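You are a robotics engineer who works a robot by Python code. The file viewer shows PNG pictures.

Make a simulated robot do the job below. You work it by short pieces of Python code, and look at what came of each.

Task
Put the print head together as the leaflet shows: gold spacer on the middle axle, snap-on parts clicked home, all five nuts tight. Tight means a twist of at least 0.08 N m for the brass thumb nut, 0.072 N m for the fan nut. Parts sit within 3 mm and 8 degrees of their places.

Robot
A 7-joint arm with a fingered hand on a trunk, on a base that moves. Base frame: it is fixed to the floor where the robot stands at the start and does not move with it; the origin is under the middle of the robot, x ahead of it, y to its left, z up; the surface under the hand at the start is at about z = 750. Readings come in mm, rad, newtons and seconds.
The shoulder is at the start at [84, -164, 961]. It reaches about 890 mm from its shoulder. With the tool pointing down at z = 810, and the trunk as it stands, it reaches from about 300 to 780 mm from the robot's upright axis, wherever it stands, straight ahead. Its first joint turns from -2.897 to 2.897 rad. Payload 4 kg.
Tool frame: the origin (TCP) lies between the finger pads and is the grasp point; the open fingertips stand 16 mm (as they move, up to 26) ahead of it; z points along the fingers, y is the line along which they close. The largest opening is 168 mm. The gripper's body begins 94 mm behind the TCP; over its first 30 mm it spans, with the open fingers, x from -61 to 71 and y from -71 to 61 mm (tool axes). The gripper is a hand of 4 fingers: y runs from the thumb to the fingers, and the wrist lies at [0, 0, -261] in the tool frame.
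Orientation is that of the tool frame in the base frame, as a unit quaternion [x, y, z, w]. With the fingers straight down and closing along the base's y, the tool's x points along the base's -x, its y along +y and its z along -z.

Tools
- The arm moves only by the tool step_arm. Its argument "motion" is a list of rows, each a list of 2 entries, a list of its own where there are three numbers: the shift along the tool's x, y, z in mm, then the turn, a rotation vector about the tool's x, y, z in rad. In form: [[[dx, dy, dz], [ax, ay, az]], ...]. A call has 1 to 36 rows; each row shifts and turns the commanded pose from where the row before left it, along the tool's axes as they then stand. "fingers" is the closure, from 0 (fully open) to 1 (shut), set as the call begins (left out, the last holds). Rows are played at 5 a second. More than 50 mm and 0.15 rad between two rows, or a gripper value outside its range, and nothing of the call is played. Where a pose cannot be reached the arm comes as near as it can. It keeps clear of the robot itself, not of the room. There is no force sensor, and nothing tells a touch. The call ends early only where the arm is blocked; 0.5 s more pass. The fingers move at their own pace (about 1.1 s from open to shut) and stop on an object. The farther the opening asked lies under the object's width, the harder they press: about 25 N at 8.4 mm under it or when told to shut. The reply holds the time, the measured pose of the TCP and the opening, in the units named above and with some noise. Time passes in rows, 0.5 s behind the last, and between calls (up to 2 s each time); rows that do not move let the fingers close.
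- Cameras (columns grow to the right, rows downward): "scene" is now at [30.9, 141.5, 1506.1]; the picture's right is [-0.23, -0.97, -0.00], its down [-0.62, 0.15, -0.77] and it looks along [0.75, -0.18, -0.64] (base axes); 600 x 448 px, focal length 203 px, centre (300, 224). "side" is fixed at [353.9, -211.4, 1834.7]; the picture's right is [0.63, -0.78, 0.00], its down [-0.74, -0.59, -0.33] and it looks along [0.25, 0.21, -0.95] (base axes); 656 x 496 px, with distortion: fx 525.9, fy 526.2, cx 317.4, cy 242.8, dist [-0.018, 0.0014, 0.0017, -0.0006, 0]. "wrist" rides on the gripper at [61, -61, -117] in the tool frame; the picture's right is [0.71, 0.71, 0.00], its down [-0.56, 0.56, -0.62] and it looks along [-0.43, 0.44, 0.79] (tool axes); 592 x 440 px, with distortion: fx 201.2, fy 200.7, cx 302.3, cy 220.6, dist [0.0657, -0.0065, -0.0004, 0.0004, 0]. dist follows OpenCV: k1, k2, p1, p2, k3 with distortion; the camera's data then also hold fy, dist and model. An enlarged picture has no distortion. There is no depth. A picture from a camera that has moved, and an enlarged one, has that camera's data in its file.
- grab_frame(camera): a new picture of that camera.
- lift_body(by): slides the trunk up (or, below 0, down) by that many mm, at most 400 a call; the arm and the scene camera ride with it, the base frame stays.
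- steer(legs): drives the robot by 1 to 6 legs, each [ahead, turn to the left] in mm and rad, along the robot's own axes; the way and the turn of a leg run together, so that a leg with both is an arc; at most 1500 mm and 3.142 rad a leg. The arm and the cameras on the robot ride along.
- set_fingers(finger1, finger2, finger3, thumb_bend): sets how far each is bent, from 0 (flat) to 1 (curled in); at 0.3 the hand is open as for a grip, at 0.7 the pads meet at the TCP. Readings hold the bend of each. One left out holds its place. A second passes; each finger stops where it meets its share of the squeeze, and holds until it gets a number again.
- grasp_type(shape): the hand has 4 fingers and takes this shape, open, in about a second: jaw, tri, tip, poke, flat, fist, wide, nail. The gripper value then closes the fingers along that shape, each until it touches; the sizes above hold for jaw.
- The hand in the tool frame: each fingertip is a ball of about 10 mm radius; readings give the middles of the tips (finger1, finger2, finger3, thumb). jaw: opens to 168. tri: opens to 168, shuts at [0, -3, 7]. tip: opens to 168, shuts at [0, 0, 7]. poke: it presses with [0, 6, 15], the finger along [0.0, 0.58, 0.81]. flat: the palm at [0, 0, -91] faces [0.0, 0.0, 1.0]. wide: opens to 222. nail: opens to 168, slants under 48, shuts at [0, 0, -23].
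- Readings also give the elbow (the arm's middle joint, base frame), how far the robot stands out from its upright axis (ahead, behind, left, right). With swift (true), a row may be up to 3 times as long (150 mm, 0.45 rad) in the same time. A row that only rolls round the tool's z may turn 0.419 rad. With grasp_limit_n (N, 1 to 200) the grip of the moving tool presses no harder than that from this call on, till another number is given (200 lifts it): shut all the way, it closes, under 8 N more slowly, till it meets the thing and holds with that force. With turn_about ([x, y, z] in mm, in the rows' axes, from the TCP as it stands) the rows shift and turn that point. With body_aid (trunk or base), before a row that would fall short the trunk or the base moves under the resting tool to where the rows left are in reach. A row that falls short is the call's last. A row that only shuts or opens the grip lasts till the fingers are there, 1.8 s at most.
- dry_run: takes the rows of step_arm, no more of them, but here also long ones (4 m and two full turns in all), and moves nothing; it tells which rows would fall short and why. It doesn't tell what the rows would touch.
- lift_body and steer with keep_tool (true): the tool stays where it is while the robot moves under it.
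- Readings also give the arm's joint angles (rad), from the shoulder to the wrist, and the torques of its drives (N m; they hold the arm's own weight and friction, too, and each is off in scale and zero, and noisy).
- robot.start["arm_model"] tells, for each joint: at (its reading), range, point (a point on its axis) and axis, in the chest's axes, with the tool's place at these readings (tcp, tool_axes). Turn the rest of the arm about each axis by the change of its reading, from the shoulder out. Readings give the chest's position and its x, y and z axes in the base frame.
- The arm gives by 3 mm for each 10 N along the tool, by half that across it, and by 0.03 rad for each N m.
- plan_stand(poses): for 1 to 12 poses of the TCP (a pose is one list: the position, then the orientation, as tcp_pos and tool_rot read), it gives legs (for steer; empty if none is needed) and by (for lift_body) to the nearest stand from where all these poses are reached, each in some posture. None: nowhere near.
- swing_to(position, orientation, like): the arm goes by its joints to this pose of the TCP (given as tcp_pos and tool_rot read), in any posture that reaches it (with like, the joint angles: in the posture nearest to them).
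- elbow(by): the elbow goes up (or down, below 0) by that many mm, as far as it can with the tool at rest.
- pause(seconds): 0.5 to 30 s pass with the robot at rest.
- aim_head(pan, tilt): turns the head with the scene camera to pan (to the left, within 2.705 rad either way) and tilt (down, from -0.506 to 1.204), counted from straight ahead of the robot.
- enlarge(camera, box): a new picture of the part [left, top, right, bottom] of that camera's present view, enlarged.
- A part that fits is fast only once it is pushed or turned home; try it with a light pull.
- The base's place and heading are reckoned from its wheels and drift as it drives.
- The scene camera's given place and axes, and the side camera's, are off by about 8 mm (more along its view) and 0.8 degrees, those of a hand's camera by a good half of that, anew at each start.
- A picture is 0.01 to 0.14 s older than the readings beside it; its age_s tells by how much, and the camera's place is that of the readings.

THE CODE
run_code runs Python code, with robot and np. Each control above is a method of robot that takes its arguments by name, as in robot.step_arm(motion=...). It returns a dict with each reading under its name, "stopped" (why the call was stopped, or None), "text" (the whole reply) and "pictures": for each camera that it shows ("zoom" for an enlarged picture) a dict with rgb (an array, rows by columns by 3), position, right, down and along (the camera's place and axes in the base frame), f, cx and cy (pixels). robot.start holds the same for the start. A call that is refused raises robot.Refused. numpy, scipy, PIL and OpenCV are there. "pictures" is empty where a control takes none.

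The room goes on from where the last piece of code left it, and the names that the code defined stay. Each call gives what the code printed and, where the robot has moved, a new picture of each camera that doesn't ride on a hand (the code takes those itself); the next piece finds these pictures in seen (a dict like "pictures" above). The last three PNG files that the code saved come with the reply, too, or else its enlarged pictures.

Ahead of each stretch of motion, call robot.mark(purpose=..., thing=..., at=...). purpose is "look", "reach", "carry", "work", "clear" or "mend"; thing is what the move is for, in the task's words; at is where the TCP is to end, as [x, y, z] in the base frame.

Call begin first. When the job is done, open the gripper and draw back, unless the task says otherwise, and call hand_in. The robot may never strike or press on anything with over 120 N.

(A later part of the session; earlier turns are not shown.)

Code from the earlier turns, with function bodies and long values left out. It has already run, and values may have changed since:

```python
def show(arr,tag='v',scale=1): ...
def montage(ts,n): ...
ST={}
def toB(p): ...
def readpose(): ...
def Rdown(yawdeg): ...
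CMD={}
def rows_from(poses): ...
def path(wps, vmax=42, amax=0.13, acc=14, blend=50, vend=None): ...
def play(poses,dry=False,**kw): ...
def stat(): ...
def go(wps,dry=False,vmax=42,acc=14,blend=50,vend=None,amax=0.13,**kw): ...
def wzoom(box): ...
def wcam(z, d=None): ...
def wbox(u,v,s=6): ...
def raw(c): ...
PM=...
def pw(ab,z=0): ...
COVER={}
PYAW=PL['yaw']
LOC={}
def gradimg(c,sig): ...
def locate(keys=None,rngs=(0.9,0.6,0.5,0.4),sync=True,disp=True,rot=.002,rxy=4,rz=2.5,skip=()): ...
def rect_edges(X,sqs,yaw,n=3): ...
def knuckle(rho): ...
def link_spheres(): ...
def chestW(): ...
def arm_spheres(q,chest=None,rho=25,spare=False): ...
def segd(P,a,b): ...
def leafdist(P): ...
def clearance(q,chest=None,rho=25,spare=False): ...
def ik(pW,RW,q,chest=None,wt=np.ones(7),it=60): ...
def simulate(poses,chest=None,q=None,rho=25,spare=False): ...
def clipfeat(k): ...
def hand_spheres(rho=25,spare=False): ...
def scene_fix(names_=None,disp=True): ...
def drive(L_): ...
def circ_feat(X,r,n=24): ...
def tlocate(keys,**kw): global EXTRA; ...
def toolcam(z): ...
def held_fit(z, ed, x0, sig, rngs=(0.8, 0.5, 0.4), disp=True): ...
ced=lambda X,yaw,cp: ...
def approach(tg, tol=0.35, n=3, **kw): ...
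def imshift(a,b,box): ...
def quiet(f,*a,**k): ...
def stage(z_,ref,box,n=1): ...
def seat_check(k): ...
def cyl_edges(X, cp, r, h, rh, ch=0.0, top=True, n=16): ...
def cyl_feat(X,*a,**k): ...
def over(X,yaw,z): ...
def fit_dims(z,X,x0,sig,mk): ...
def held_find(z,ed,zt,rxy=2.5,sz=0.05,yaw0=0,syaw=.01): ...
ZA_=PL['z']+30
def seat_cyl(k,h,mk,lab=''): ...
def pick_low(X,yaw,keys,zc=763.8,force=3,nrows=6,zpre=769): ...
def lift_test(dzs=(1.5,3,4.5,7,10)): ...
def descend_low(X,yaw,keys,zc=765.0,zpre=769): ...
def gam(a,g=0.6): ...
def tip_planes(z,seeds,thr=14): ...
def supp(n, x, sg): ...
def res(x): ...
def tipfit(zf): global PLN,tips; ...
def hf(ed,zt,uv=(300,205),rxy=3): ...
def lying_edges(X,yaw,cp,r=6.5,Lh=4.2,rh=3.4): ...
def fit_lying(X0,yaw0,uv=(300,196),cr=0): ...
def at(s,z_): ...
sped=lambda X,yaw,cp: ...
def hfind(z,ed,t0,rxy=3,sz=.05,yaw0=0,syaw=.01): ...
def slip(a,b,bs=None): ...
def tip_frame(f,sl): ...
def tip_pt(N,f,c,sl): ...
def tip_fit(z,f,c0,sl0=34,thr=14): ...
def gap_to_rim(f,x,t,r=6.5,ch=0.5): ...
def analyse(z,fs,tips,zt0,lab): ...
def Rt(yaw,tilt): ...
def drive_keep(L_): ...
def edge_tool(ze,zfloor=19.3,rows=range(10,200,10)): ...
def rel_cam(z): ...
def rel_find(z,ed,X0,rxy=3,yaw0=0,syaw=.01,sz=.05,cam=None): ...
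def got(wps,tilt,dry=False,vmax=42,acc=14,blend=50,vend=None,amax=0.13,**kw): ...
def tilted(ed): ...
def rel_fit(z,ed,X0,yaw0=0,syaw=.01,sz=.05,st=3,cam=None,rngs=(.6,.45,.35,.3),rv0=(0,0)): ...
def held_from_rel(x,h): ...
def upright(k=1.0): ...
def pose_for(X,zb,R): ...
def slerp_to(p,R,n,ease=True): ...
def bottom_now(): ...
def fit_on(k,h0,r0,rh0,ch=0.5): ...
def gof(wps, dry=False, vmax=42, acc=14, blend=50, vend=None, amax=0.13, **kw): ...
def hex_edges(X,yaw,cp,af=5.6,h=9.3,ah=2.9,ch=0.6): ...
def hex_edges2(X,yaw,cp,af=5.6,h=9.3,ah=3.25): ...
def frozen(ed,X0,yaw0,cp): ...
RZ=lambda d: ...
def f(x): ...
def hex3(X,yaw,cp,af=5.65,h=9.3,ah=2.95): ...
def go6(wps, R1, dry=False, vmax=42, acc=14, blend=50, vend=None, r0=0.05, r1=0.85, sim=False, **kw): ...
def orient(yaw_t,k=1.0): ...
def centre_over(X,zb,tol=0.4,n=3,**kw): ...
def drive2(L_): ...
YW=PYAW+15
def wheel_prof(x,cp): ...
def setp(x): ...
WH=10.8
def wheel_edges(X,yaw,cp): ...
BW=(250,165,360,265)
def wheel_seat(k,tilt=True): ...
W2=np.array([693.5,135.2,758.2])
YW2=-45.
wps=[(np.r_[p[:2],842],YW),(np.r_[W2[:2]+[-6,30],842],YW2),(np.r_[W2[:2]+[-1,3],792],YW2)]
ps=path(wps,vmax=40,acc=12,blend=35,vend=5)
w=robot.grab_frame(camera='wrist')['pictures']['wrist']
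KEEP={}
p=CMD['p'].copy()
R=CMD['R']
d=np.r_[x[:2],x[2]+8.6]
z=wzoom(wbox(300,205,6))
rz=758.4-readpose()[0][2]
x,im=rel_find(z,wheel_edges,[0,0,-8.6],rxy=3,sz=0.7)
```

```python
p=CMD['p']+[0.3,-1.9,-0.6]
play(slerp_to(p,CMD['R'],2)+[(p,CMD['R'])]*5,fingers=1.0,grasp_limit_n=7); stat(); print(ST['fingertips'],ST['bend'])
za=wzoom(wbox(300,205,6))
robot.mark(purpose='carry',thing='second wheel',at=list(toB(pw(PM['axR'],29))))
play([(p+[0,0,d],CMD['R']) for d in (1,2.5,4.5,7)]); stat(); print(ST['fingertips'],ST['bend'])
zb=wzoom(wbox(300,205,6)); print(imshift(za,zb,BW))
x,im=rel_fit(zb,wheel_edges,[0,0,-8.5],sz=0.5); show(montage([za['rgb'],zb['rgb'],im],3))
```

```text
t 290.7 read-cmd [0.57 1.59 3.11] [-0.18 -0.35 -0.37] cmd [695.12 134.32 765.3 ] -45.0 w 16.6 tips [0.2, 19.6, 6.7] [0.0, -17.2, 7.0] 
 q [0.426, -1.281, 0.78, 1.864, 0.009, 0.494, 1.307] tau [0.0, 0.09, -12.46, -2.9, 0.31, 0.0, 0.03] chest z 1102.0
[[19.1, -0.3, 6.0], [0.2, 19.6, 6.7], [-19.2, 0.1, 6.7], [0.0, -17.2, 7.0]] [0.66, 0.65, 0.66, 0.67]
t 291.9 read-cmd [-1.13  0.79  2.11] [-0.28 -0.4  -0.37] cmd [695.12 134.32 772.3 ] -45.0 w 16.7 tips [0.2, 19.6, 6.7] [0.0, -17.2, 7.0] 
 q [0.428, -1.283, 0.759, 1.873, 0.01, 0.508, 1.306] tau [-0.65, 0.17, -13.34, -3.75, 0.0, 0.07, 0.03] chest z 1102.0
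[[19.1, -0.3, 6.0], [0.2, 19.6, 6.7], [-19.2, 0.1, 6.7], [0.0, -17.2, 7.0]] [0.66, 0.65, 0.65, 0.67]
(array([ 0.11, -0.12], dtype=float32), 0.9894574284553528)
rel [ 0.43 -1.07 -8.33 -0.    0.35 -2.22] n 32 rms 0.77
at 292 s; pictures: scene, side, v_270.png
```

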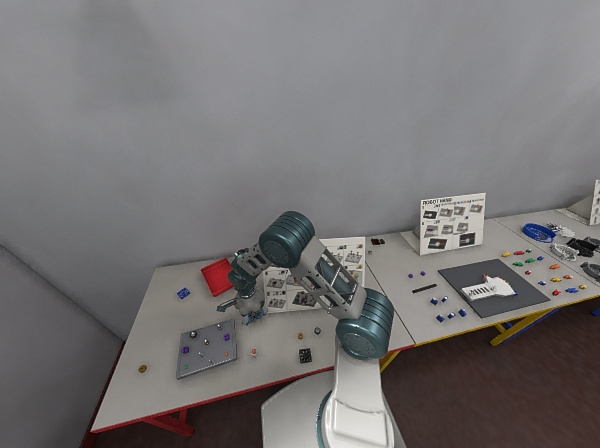

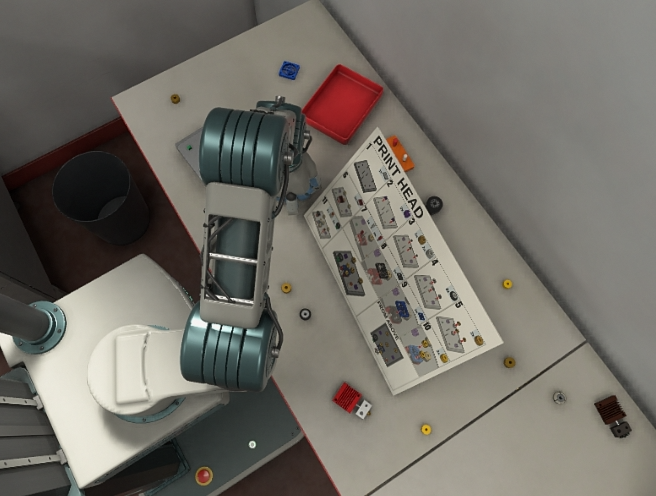

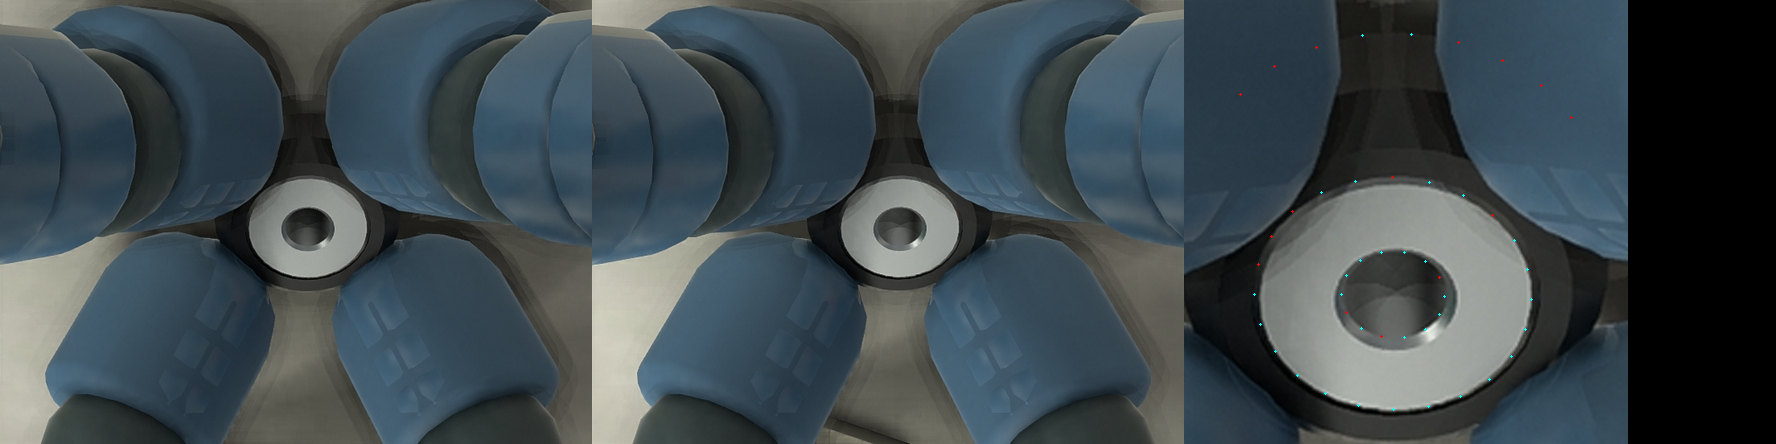

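```python
x,im=rel_find(zb,wheel_edges,[0.3,-1,-8.3],rxy=0,sz=0.3); held_from_rel(np.r_[x,0,0],WH)
XR=pw(PM['axR'],30); YR=PYAW-15
R=Rdown(YR); tp=pose_for(XR,ZA_+5,R); p=CMD['p']
wps=[(np.r_[p[:2]+[-2,14],840],YW2),(np.r_[tp[:2],840],YR),(tp,YR)]
ps=path(wps,vmax=26,acc=7,blend=30,vend=3); simulate(ps,rho=20); play(ps); stat()
zc=wzoom(wbox(300,205,6)); print(imshift(zb,zc,BW))
LOC['bias']=np.array([-1.2,0,0]); locate(sync=False,disp=True,rxy=5,skip=('axR',))
print('off',bottom_now()-XR)
show(zc['rgb'])
```

```text
rel [ 0.5  -1.07 -8.35  0.  ] along tool [-0.4   1.11  8.35] n 30 rms 0.87
sim: end q [ 0.2  -1.26  0.72  1.67  0.    0.75  1.24] err 0.0 min clearance (arm-leaf, arm-wall, hand-leaf, hand-wall) [ 60. 287.  17. 290.] at end [180. 316. 131. 320.]
t 294.6 read-cmd [1.15 0.84 2.08] [ 0.13 -0.37 -0.43] cmd [701.56 261.43 827.95] -29.1 w 16.4 tips [0.2, 19.6, 6.7] [0.0, -17.2, 7.0] 
 q [0.175, -1.237, 0.703, 1.696, 0.003, 0.737, 1.241] tau [-0.77, 0.16, -13.53, -4.92, -0.06, -0.04, 0.07] chest z 1102.0
(array([-0.75,  0.19], dtype=float32), 0.9500800371170044)
sight [700.87 260.33 830.17] yaw -29.67 tilt [0.4  0.08] | -cmd [-0.68 -1.1   2.22] -0.59 | -read [-1.83 -1.94  0.13] 
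   fix [-1.54 -0.56  1.42  0.01 -0.13 -0.14] sd [0.25 0.18 0.13] {'axM': 25, 'axL': 23, 'stA': 35, 'stB': 36, 'pegO': 26, 'clipR': 8} rms 0.79
off [-0.56 -1.08  7.22]
at 295 s; pictures: scene, side, loc_271.png, v_272.png
```

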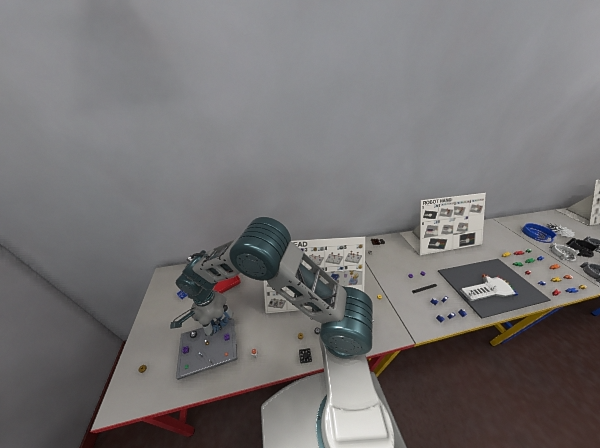

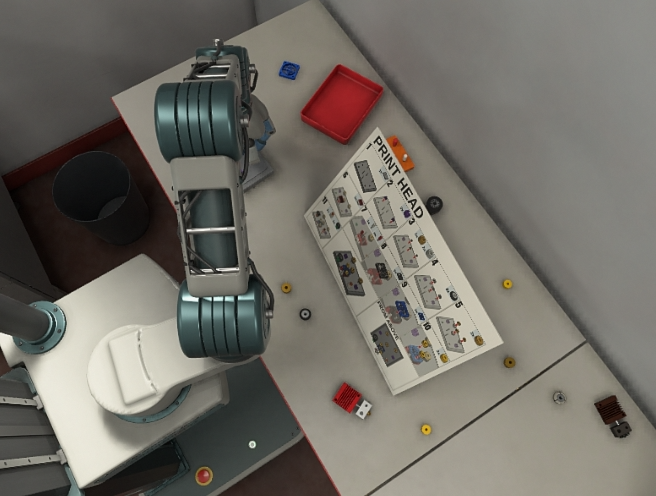

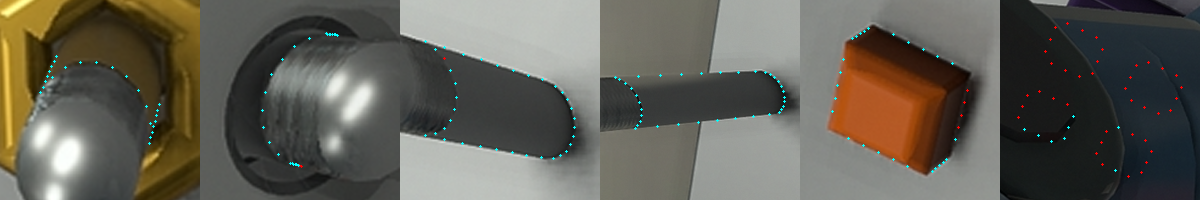

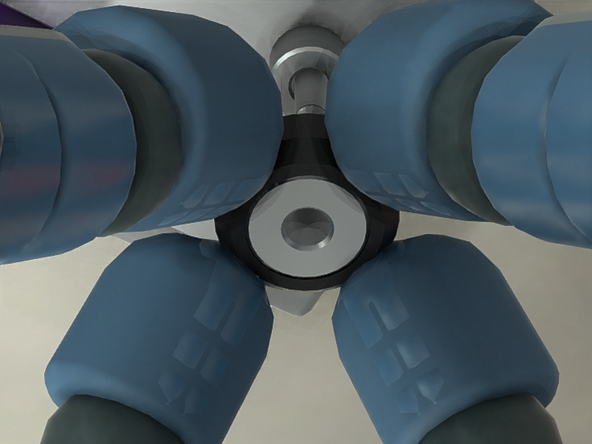

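```python
SK=('axR','clipR')
def nudge(X,zb,k=1.0,n=3,skip=(),box=None,ref=None,disp=False,**kw):
    e=bottom_now()-np.r_[X[:2],zb]; CMD['p']=LOC['p'].copy(); p=CMD['p'].copy(); R=CMD['R']
    a=np.minimum(1,np.arange(1,n+1)/max(1,n-1)); b=np.sin(np.arange(1,n+1)/n*np.pi/2)
    play([(p-np.r_[e[:2]*k*aa,e[2]*bb],R) for aa,bb in zip(a,b)],**kw)
    quiet(locate,sync=False,disp=disp,skip=skip); print('off',(bottom_now()-np.r_[X[:2],X[2]]).round(2),'wanted z',round(zb-X[2],2),'rms',round(LOC['rms'],2),'tau',ST['joint torques'])
    z=wzoom(wbox(300,205,6))
    if ref is not None: print(' shift in hand',imshift(ref,z,box or BW))
    return z
quiet(locate,sync=False,disp=False,skip=SK)
z=nudge(XR,ZA_+0.8,skip=SK,ref=zb); show(z['rgb'])
```

```text
off [-0.02  1.33 -1.12] wanted z 0.8 rms 0.62 tau [-0.06, -0.19, -13.73, -4.16, -0.01, 0.05, 0.02]
 shift in hand (array([-1.04,  1.47], dtype=float32), 0.9319343566894531)
at 296 s; pictures: scene, side, loc_273.png, loc_274.png, v_275.png
```

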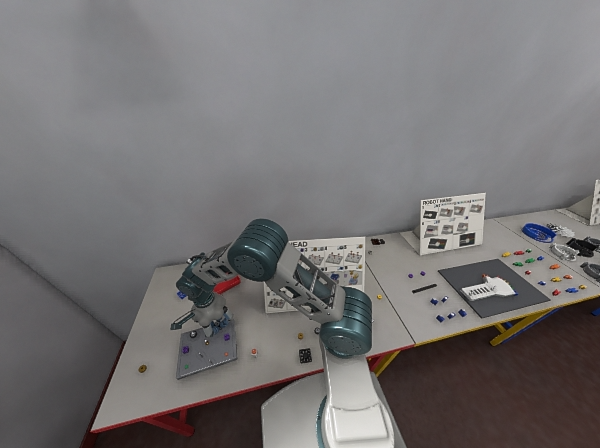

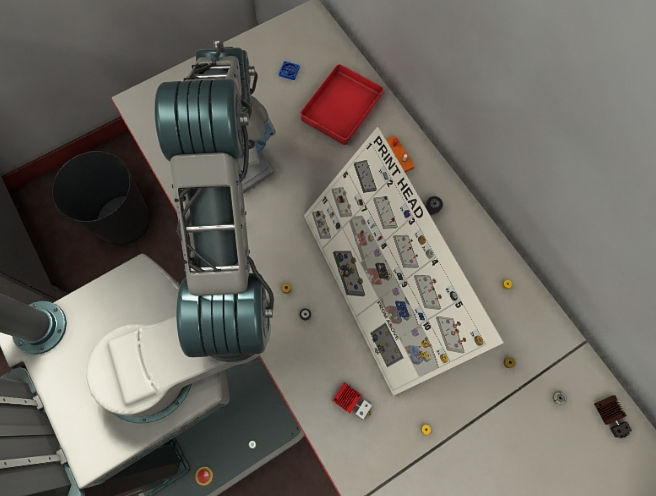

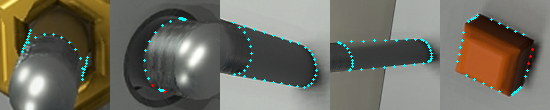

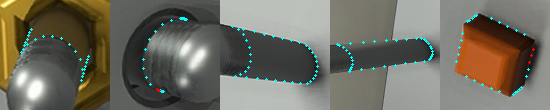

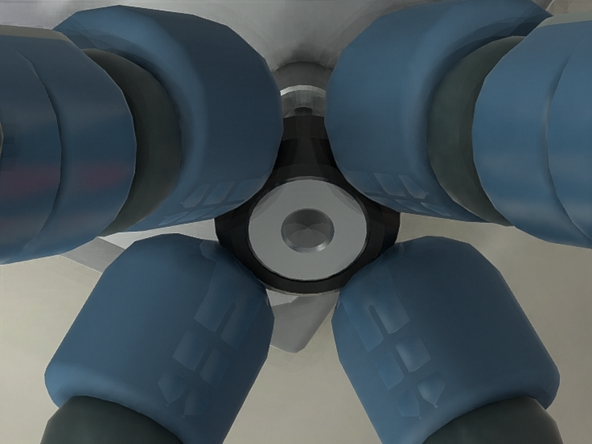

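```python
z=nudge(XR,ZA_-2.4,k=0.85,skip=SK,ref=zb); show(z['rgb'])
```

```text
off [ 0.26 -0.04 -2.71] wanted z -2.4 rms 0.6 tau [-0.22, -0.21, -13.98, -4.51, -0.01, -0.01, 0.03]
 shift in hand (array([-1.38,  1.48], dtype=float32), 0.9331757426261902)
at 297 s; pictures: scene, side, loc_276.png, v_277.png
```

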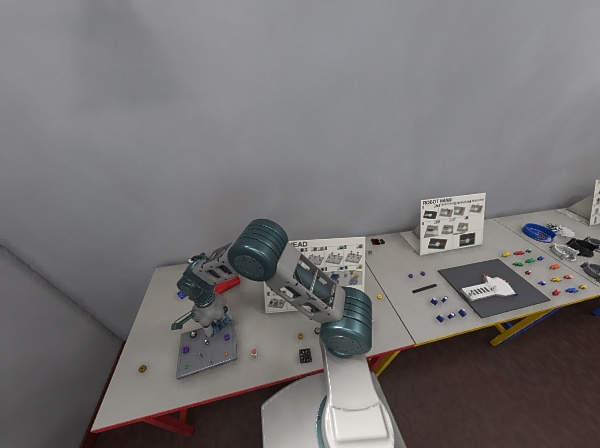

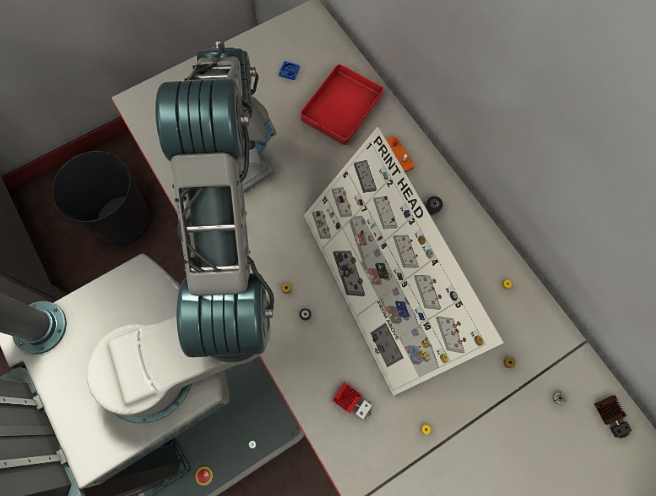

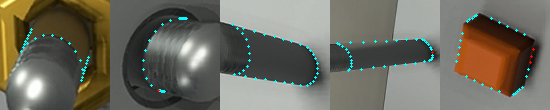

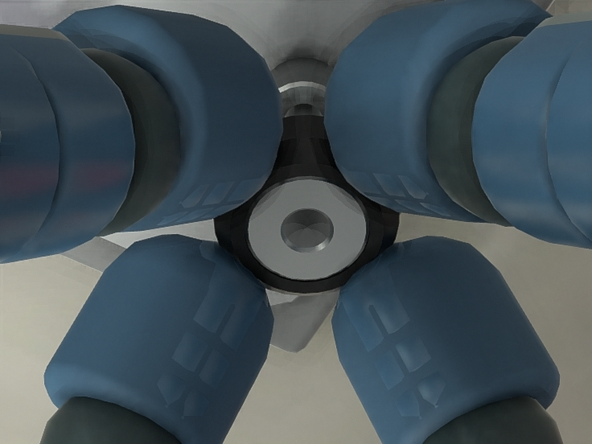

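```python
z1=nudge(XR,ZA_-12,k=0.7,n=4,skip=SK,ref=zb)
e=bottom_now()-XR
if abs(e[2]+12)<1.5 and ST['joint torques'][2]<-13.0:
    z=nudge(XR,ZA_-21.5,k=0.7,n=5,skip=SK)
show(montage([z1['rgb'],z['rgb']],2))
```

```text
off [ -0.59  -0.22 -11.04] wanted z -12.0 rms 0.72 tau [-1.24, -0.98, -13.92, -4.07, -0.45, 0.19, 0.01]
 shift in hand (array([-0.21,  2.84], dtype=float32), 0.9155746698379517)
off [ -0.37  -0.05 -21.69] wanted z -21.5 rms 0.65 tau [-0.64, -0.45, -13.73, -4.42, -0.2, -0.05, 0.01]
at 300 s; pictures: scene, side, loc_278.png, loc_279.png, v_280.png
```

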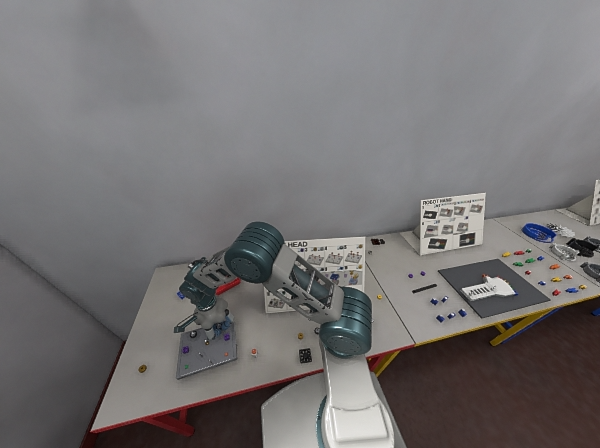

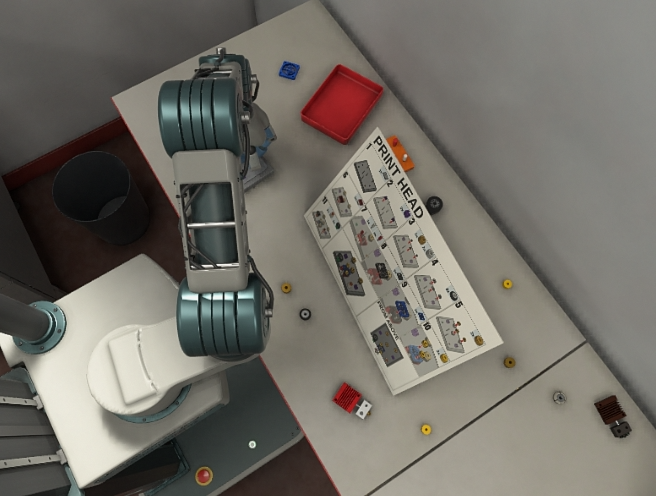

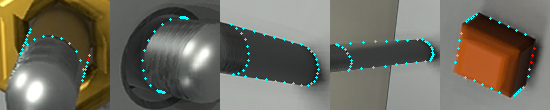

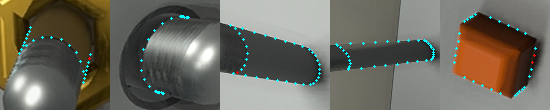

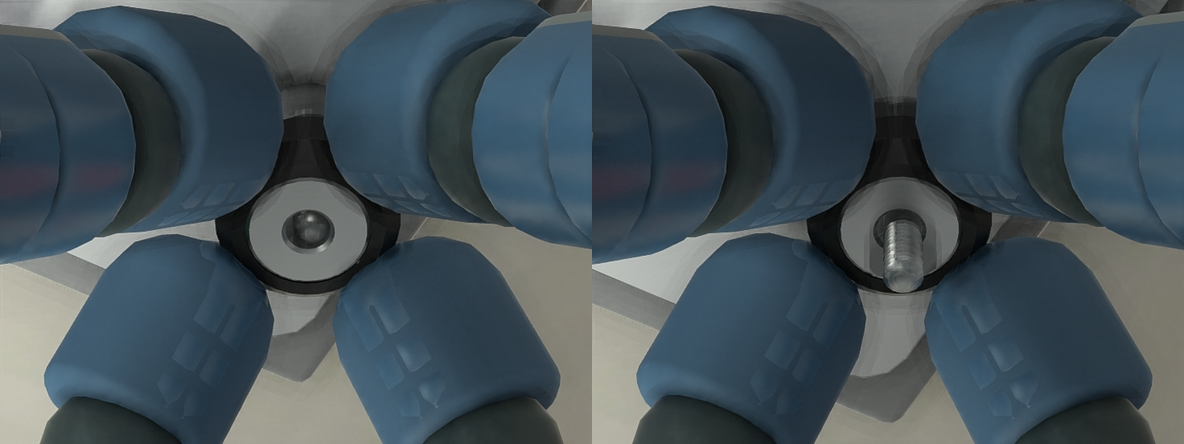

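```python
robot.mark(purpose='clear',thing='second wheel',at=list(toB(LOC['p']+[0,0,4])))
CMD['p']=LOC['p'].copy(); p=CMD['p'].copy(); R=CMD['R']
play([(p,R),(p+[0,0,1],R),(p+[0,0,4],R)],fingers=0.76); stat()
COVER['axR']=20.5
quiet(locate,sync=False,disp=False,skip=SK); x,im=wheel_seat('axR'); show(im)
W3=np.array([508.6,-53,758.4]); CMD['p']=LOC['p'].copy(); p=CMD['p']
for YW3 in (-29,6):
    wps=[(np.r_[p[:2],850],YR),(np.r_[W3[:2],850],YW3),(np.r_[W3[:2],792],YW3)]
    ps=path(wps,vmax=44,acc=12,blend=35,vend=5)+[(np.r_[W3[:2],766],Rdown(YW3))]; simulate(ps,rho=30); print(robot.dry_run(motion=rows_from(ps))['text'])
```

```text
t 301.3 read-cmd [ 2.25  1.34 -0.42] [ 0.19 -0.46 -0.43] cmd [701.06 261.35 805.26] -29.1 w 40.0 tips [0.8, 29.7, 6.2] [0.0, -29.3, 6.8] 
 q [0.161, -1.225, 0.768, 1.691, 0.003, 0.677, 1.243] tau [-0.71, 0.23, -13.87, -4.46, 0.02, 0.06, 0.04] chest z 1102.0
axR wheel offset from top=20 [-0.32 -0.13 -1.1  -0.41 -1.19] n 44 rms 0.86
sim: end q [ 0.96 -1.49  0.53  2.53  0.    0.08  0.7 ] err 0.0 min clearance (arm-leaf, arm-wall, hand-leaf, hand-wall) [133. 316.  25. 314.] at end [133. 412.  25. 391.]
every row is in reach
fingertips at the last pose, as now bent (base frame): [[523.0, -22.0, 760.0], [534.0, -63.0, 761.0], [493.0, -74.0, 760.0], [482.0, -33.0, 760.0]]
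sim: end q [ 0.96 -1.49  0.53  2.53  0.    0.08  0.09] err 0.0 min clearance (arm-leaf, arm-wall, hand-leaf, hand-wall) [133. 316.  33. 314.] at end [133. 412.  33. 396.]
every row is in reach
fingertips at the last pose, as now bent (base frame): [[505.0, -18.0, 760.0], [538.0, -45.0, 761.0], [511.0, -78.0, 760.0], [478.0, -51.0, 760.0]]
at 301 s; pictures: scene, side, loc_281.png, v_282.png
```

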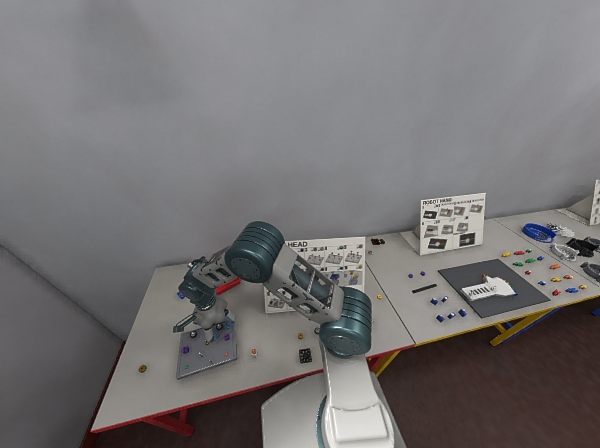

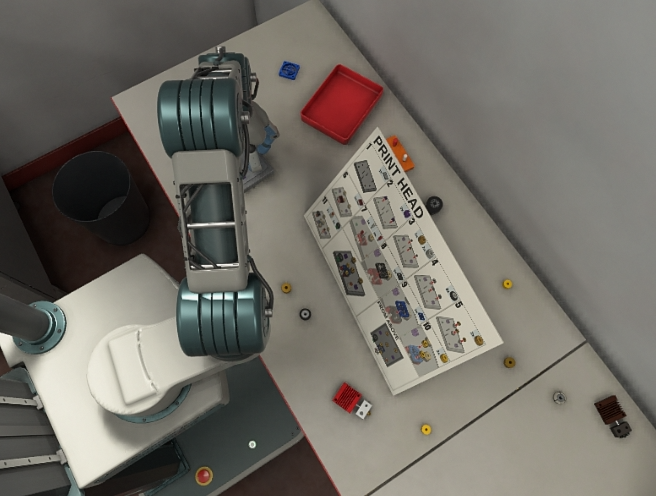

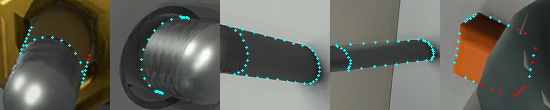

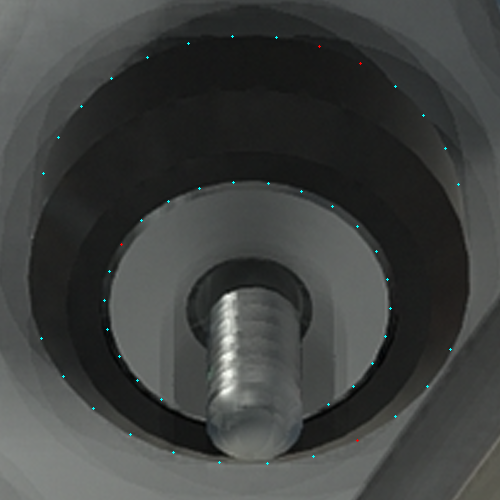

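```python
YW3=PYAW+20
robot.mark(purpose='reach',thing='third wheel',at=list(toB(np.r_[W3[:2],767.])))
wps=[(np.r_[p[:2],845],YR),(np.r_[W3[:2]+[-3,5],845],YW3),(np.r_[W3[:2],792],YW3)]
go(wps,vmax=44,acc=12,blend=35,vend=5)
w=robot.grab_frame(camera='wrist')['pictures']['wrist']; z=wzoom(wbox(300,190,6))
rz=758.4-readpose()[0][2]; print(rz)
x,im=rel_find(z,wheel_edges,[0,0,rz],rxy=6,sz=0.4)
show(montage([w['rgb'],z['rgb'],im],3))
```

```text
t 304.5 read-cmd [-1.18  0.25  0.5 ] [-0.18 -0.1  -0.49] cmd [508.6 -53.  792. ] 5.9 w 40.0 tips [0.8, 29.7, 6.2] [0.0, -29.3, 6.8] 
 q [0.956, -1.496, 0.4, 2.564, 0.003, 0.176, 0.105] tau [-0.99, -0.64, -7.78, -1.53, 0.02, -0.01, 0.05] chest z 1101.7
-34.100675431044124
rel [  2.43  -0.83 -34.02   0.  ] along tool [-1.08  2.33 34.02] n 44 rms 1.13
at 305 s; pictures: scene, side, v_283.png
```

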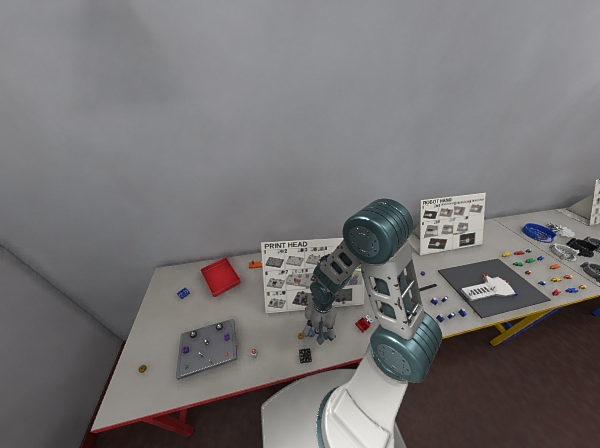

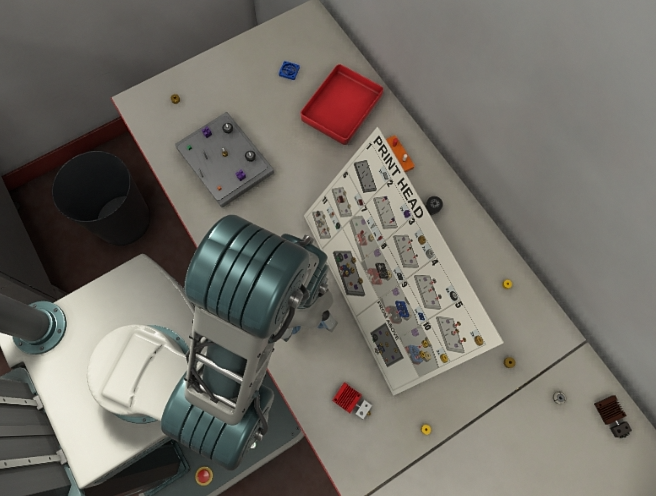

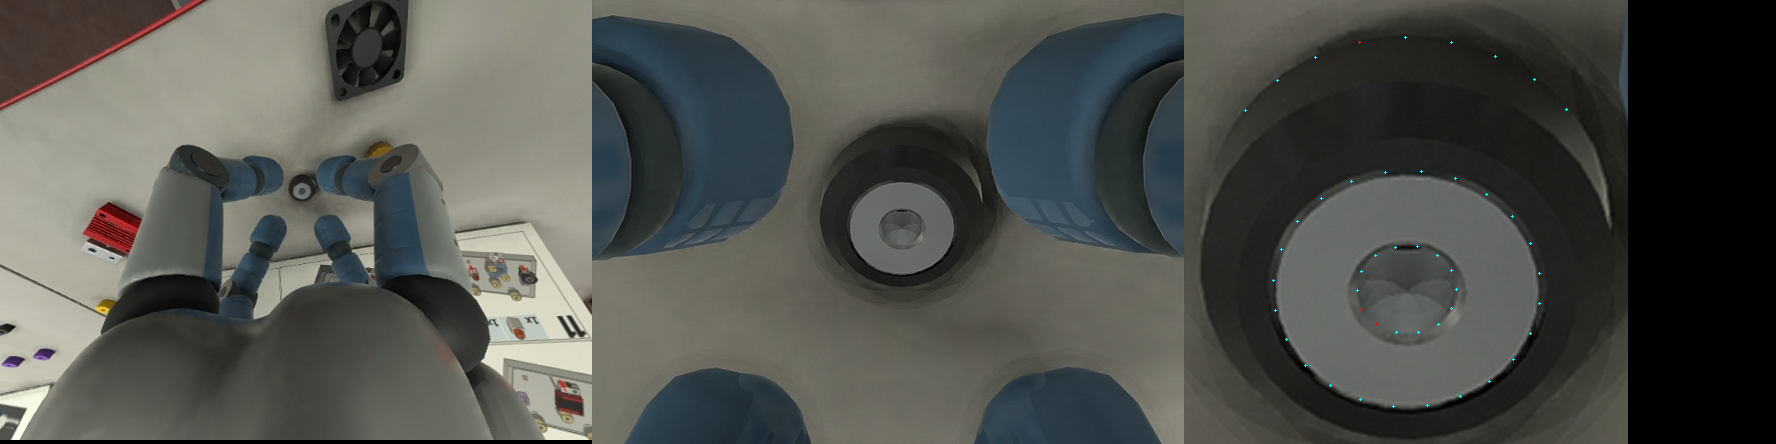

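```python
KEEP['fan2']=wcam(wzoom(wbox(368,52,4))); KEEP['hot2']=wcam(wzoom(wbox(110,232,6)))
p=CMD['p'].copy(); R=CMD['R']; d=np.r_[x[:2]*0.8,x[2]+8.6]
play([(p+[d[0]*a,d[1]*a,d[2]*b],R) for a,b in ((.35,.2),(.75,.5),(1,.76),(1,.92),(1,1))],fingers=0.78); stat()
z=wzoom(wbox(300,205,6)); rz=758.4-readpose()[0][2]; print(rz)
x,im=rel_find(z,wheel_edges,[0,0,-8.6],rxy=3,sz=0.7); show(montage([z['rgb'],im,KEEP['fan2']['rgb'],KEEP['hot2']['rgb']],2)); print(ST['fingertips'])
```

```text
t 305.8 read-cmd [-0.62  1.34  0.42] [-0.18 -0.1  -0.49] cmd [510.55 -53.66 766.58] 5.9 w 36.0 tips [-0.2, 28.1, 6.8] [-0.4, -27.7, 7.1] 
 q [1.0, -1.532, 0.517, 2.505, 0.003, 0.119, 0.101] tau [-0.5, -0.24, -9.13, -1.32, 0.03, 0.04, 0.05] chest z 1098.8
-8.601542665531724
rel [-1.06  0.   -8.49  0.  ] along tool [ 0.11 -1.05  8.49] n 42 rms 1.2
[[27.7, -0.3, 6.9], [-0.2, 28.1, 6.8], [-28.7, -0.3, 7.2], [-0.4, -27.7, 7.1]]
at 306 s; pictures: scene, side, v_284.png
```

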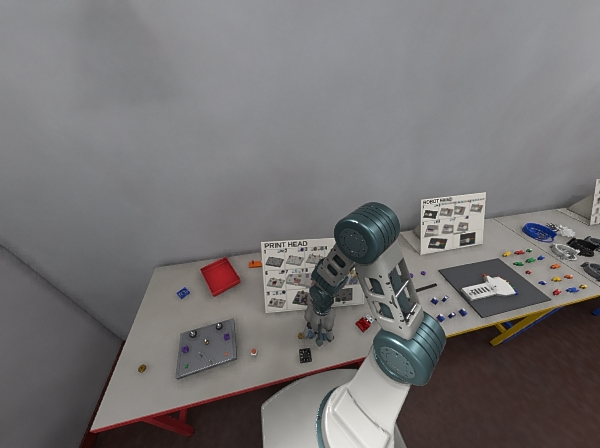

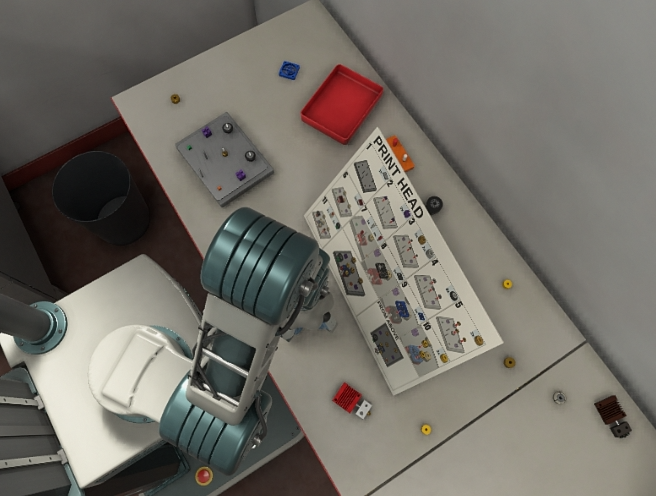

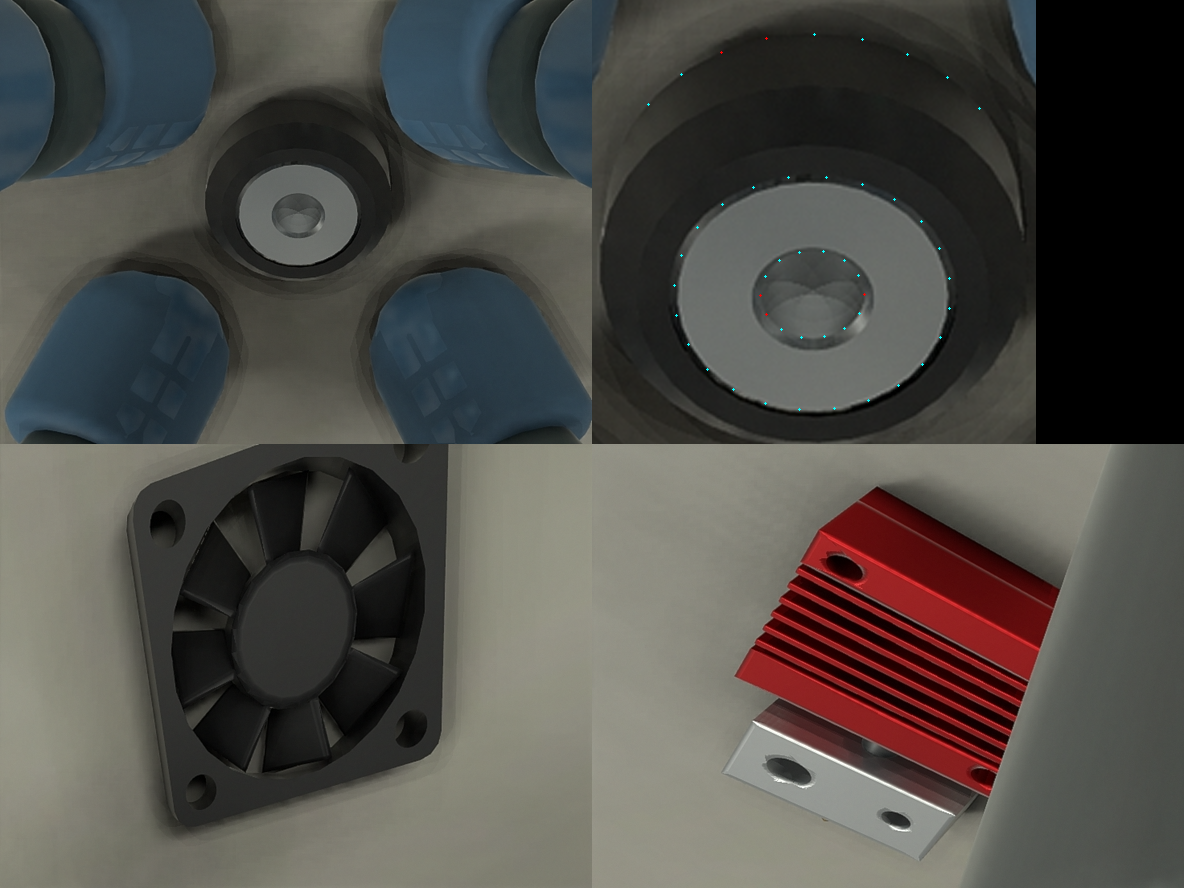

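```python
p=CMD['p']+[-0.7,0,-0.6]
play(slerp_to(p,CMD['R'],2)+[(p,CMD['R'])]*5,fingers=1.0,grasp_limit_n=7); stat(); print(ST['fingertips'],ST['bend'])
za=wzoom(wbox(300,205,6))
robot.mark(purpose='carry',thing='third wheel',at=list(toB(pw(PM['axM'],29))))
play([(p+[0,0,d],CMD['R']) for d in (1,2.5,4.5,7)]); stat(); print(ST['fingertips'],ST['bend'])
zb=wzoom(wbox(300,205,6)); print(imshift(za,zb,BW))
x,im=rel_fit(zb,wheel_edges,[0,0,-8.5],sz=0.5); show(montage([za['rgb'],zb['rgb'],im],3))
```

```text
t 308.1 read-cmd [-0.72  1.54  0.02] [-0.18 -0.27 -0.49] cmd [509.85 -53.66 765.98] 5.9 w 19.1 tips [0.0, 18.5, 7.7] [0.0, -18.3, 5.6] 
 q [1.002, -1.534, 0.518, 2.508, 0.003, 0.112, 0.101] tau [-0.31, -0.13, -8.36, -1.18, -0.02, 0.02, 0.02] chest z 1098.8
[[18.8, -0.3, 7.6], [0.0, 18.5, 7.7], [-18.6, -0.6, 6.7], [0.0, -18.3, 5.6]] [0.66, 0.65, 0.66, 0.65]
t 309.2 read-cmd [-0.82  1.04 -0.18] [-0.18 -0.27 -0.49] cmd [509.85 -53.66 772.98] 5.9 w 19.2 tips [0.0, 18.5, 7.7] [0.0, -18.3, 5.6] 
 q [1.031, -1.569, 0.487, 2.499, 0.005, 0.154, 0.105] tau [-0.72, -0.01, -8.82, -1.49, -0.02, 0.1, 0.06] chest z 1097.0
[[18.8, -0.3, 7.6], [0.0, 18.5, 7.7], [-18.6, -0.6, 6.7], [0.0, -18.3, 5.6]] [0.66, 0.65, 0.66, 0.65]
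(array([-0.18, -1.37], dtype=float32), 0.9695696234703064)
rel [-0.02 -0.17 -8.66 -0.   -0.45  2.48] n 32 rms 0.87
at 309 s; pictures: scene, side, v_285.png
```

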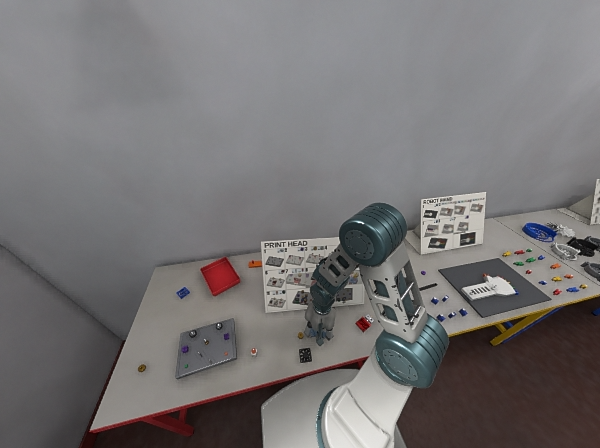

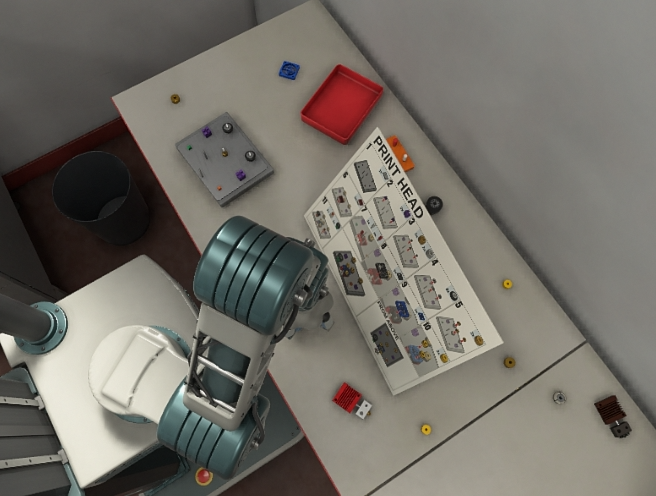

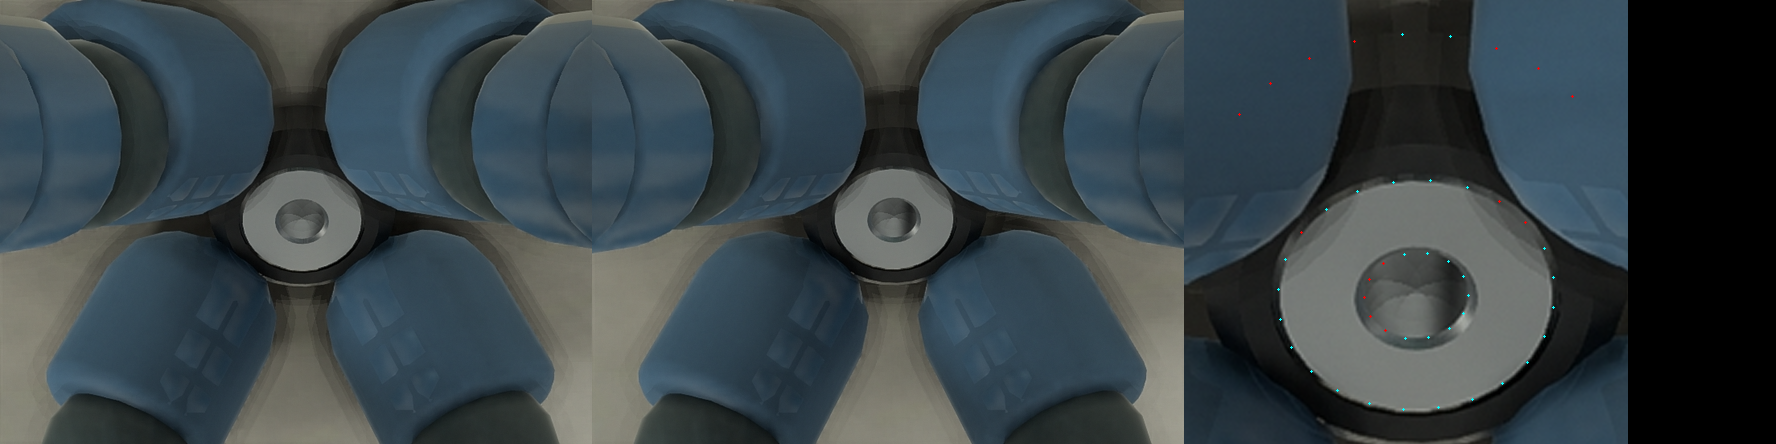

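```python
x,im=rel_find(zb,wheel_edges,[0,0,-8.5],rxy=0,sz=0.3); held_from_rel(np.r_[x,0,0],WH)
XM=pw(PM['axM'],30)
R=Rdown(YW3); tp=pose_for(XM,ZA_+5.5,R); p=CMD['p']
wps=[(np.r_[p[:2]+[0,12],845],YW3),(np.r_[tp[:2],845],YW3),(tp,YW3)]
ps=path(wps,vmax=32,acc=7,blend=34,vend=3); simulate(ps,rho=20); play(ps); stat()
zc=wzoom(wbox(300,205,6)); print(imshift(zb,zc,BW))
SK=('axM',)
LOC['bias']=np.array([-1.2,0,0]); locate(sync=False,disp=True,rxy=5,skip=SK)
print('off',bottom_now()-XM)
show(zc['rgb'])
```

```text
rel [  0.73  -0.85 -10.23   0.  ] along tool [-0.92  0.64 10.23] n 29 rms 0.8
sim: end q [ 0.17 -1.37  0.75  1.59  0.    0.8   0.76] err 0.0 min clearance (arm-leaf, arm-wall, hand-leaf, hand-wall) [139. 357.  43. 369.] at end [239. 357. 174. 369.]
t 313.5 read-cmd [ 3.29  0.36 -0.25] [ 0.15 -0.25 -0.49] cmd [673.75 314.77 830.33] 5.9 w 18.0 tips [0.0, 18.5, 7.7] [-0.1, -18.9, 6.5] 
 q [0.312, -1.517, 0.833, 1.44, 0.007, 0.866, 0.768] tau [0.27, -0.21, -15.45, -4.94, 0.08, -0.06, -0.01] chest z 1098.5
(array([-1.29, -0.79], dtype=float32), 0.8163642883300781)
sight [675.28 315.42 829.62] yaw 5.35 tilt [ 0.41 -0.02] | -cmd [ 1.54  0.65 -0.71] -0.57 | -read [-1.75  0.29 -0.46] 
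   fix [-0.01  0.66 -0.59 -0.    0.03 -0.07] sd [0.21 0.19 0.09] {'stA': 34, 'stB': 36, 'pegG': 29, 'pegO': 30, 'clipL': 47} rms 0.47
off [1.68 0.63 4.8 ]
at 314 s; pictures: scene, side, loc_286.png, v_287.png
```

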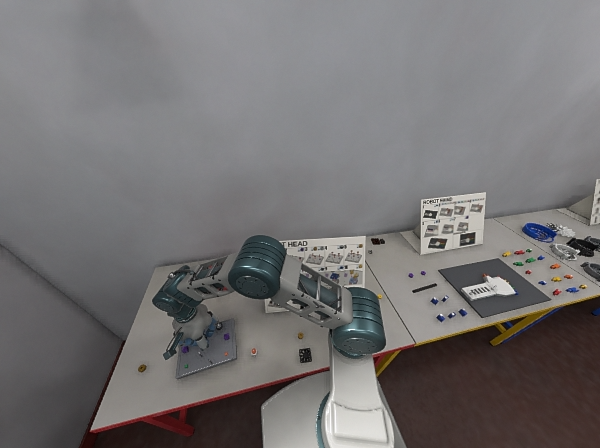

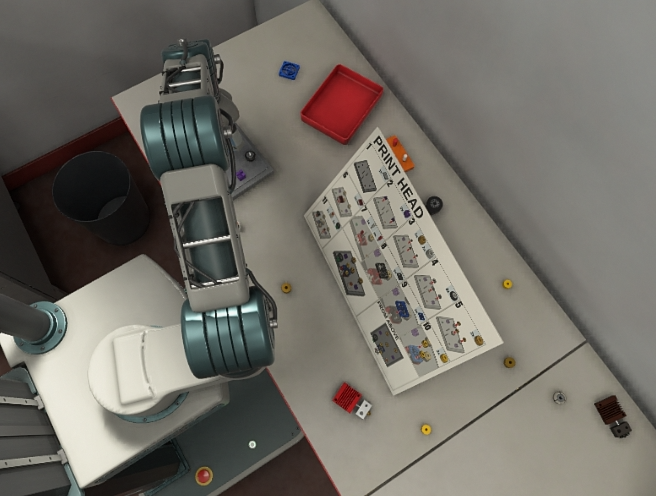

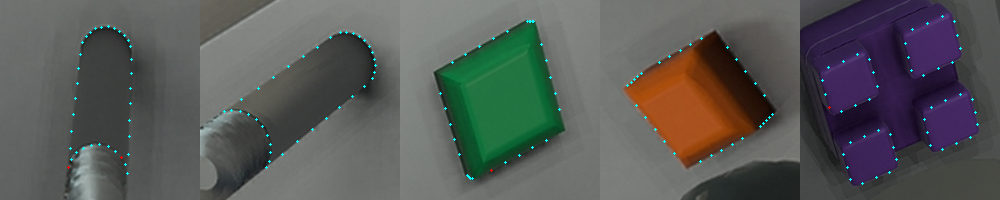

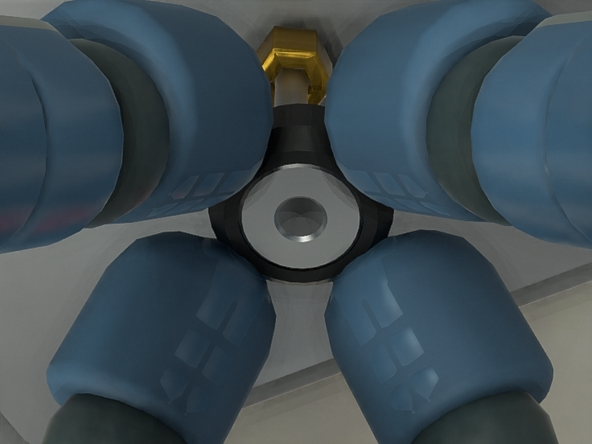

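```python
x,im=rel_find(zc,wheel_edges,[0,0,-8.6],rxy=0,sz=0.05); held_from_rel(np.r_[x,0,0],WH); print('off',bottom_now()-XM)
z=nudge(XM,ZA_+1.2,k=0.75,skip=SK,ref=zc); show(z['rgb'])
```

```text
rel [-0.34 -0.09 -8.6   0.  ] along tool [-0.06 -0.34  8.6 ] n 33 rms 1.03
off [0.6  1.41 6.41]
off [0.25 0.38 0.89] wanted z 1.2 rms 0.47 tau [-0.2, -0.19, -15.12, -4.82, -0.01, -0.05, 0.02]
 shift in hand (array([-0.01,  0.  ], dtype=float32), 0.9982624650001526)
at 314 s; pictures: scene, side, loc_288.png, v_289.png
```

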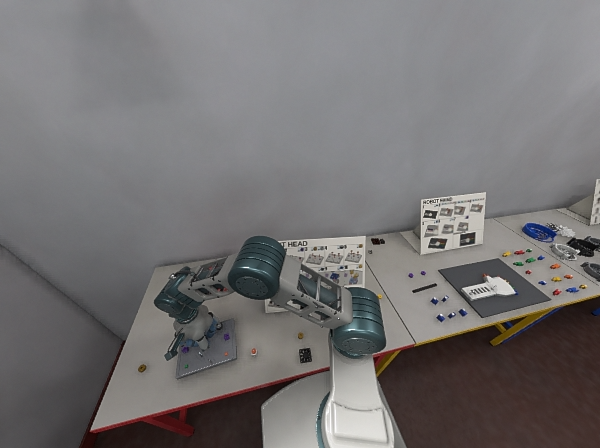

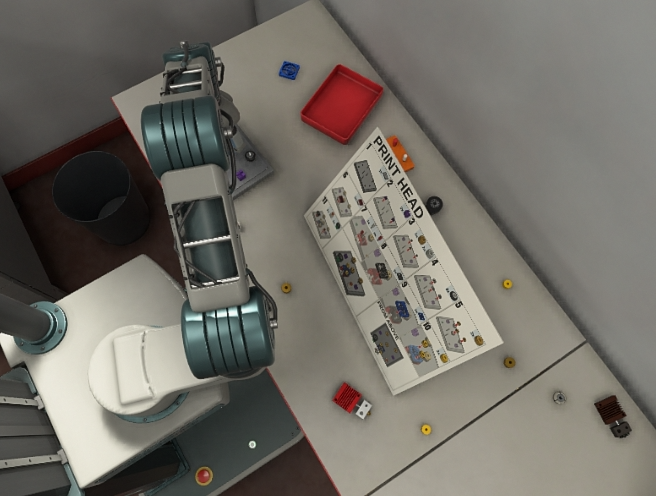

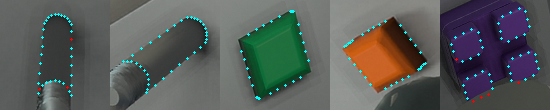

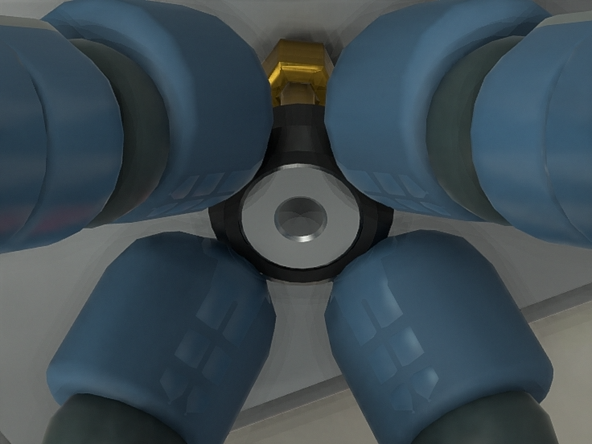

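```python
z1=nudge(XM,ZA_-3,k=0.7,n=3,skip=SK,ref=zc); e=bottom_now()-XM; z=z1
if e[2]<-2.2 and ST['joint torques'][2]<-14.4:
    z1=nudge(XM,ZA_-12,k=0.7,n=4,skip=SK,ref=zc); e=bottom_now()-XM
    if abs(e[2]+12)<1.5 and ST['joint torques'][2]<-14.4:
        z=nudge(XM,ZA_-21.6,k=0.7,n=5,skip=SK)
show(montage([z1['rgb'],z['rgb']],2))
```

```text
off [-1.65  1.02 -1.44] wanted z -3.0 rms 0.56 tau [-0.89, 0.03, -13.55, -4.36, -0.14, 0.2, -0.02]
 shift in hand (array([0.15, 1.6 ], dtype=float32), 0.9439573287963867)
at 316 s; pictures: scene, side, loc_290.png, v_291.png
```

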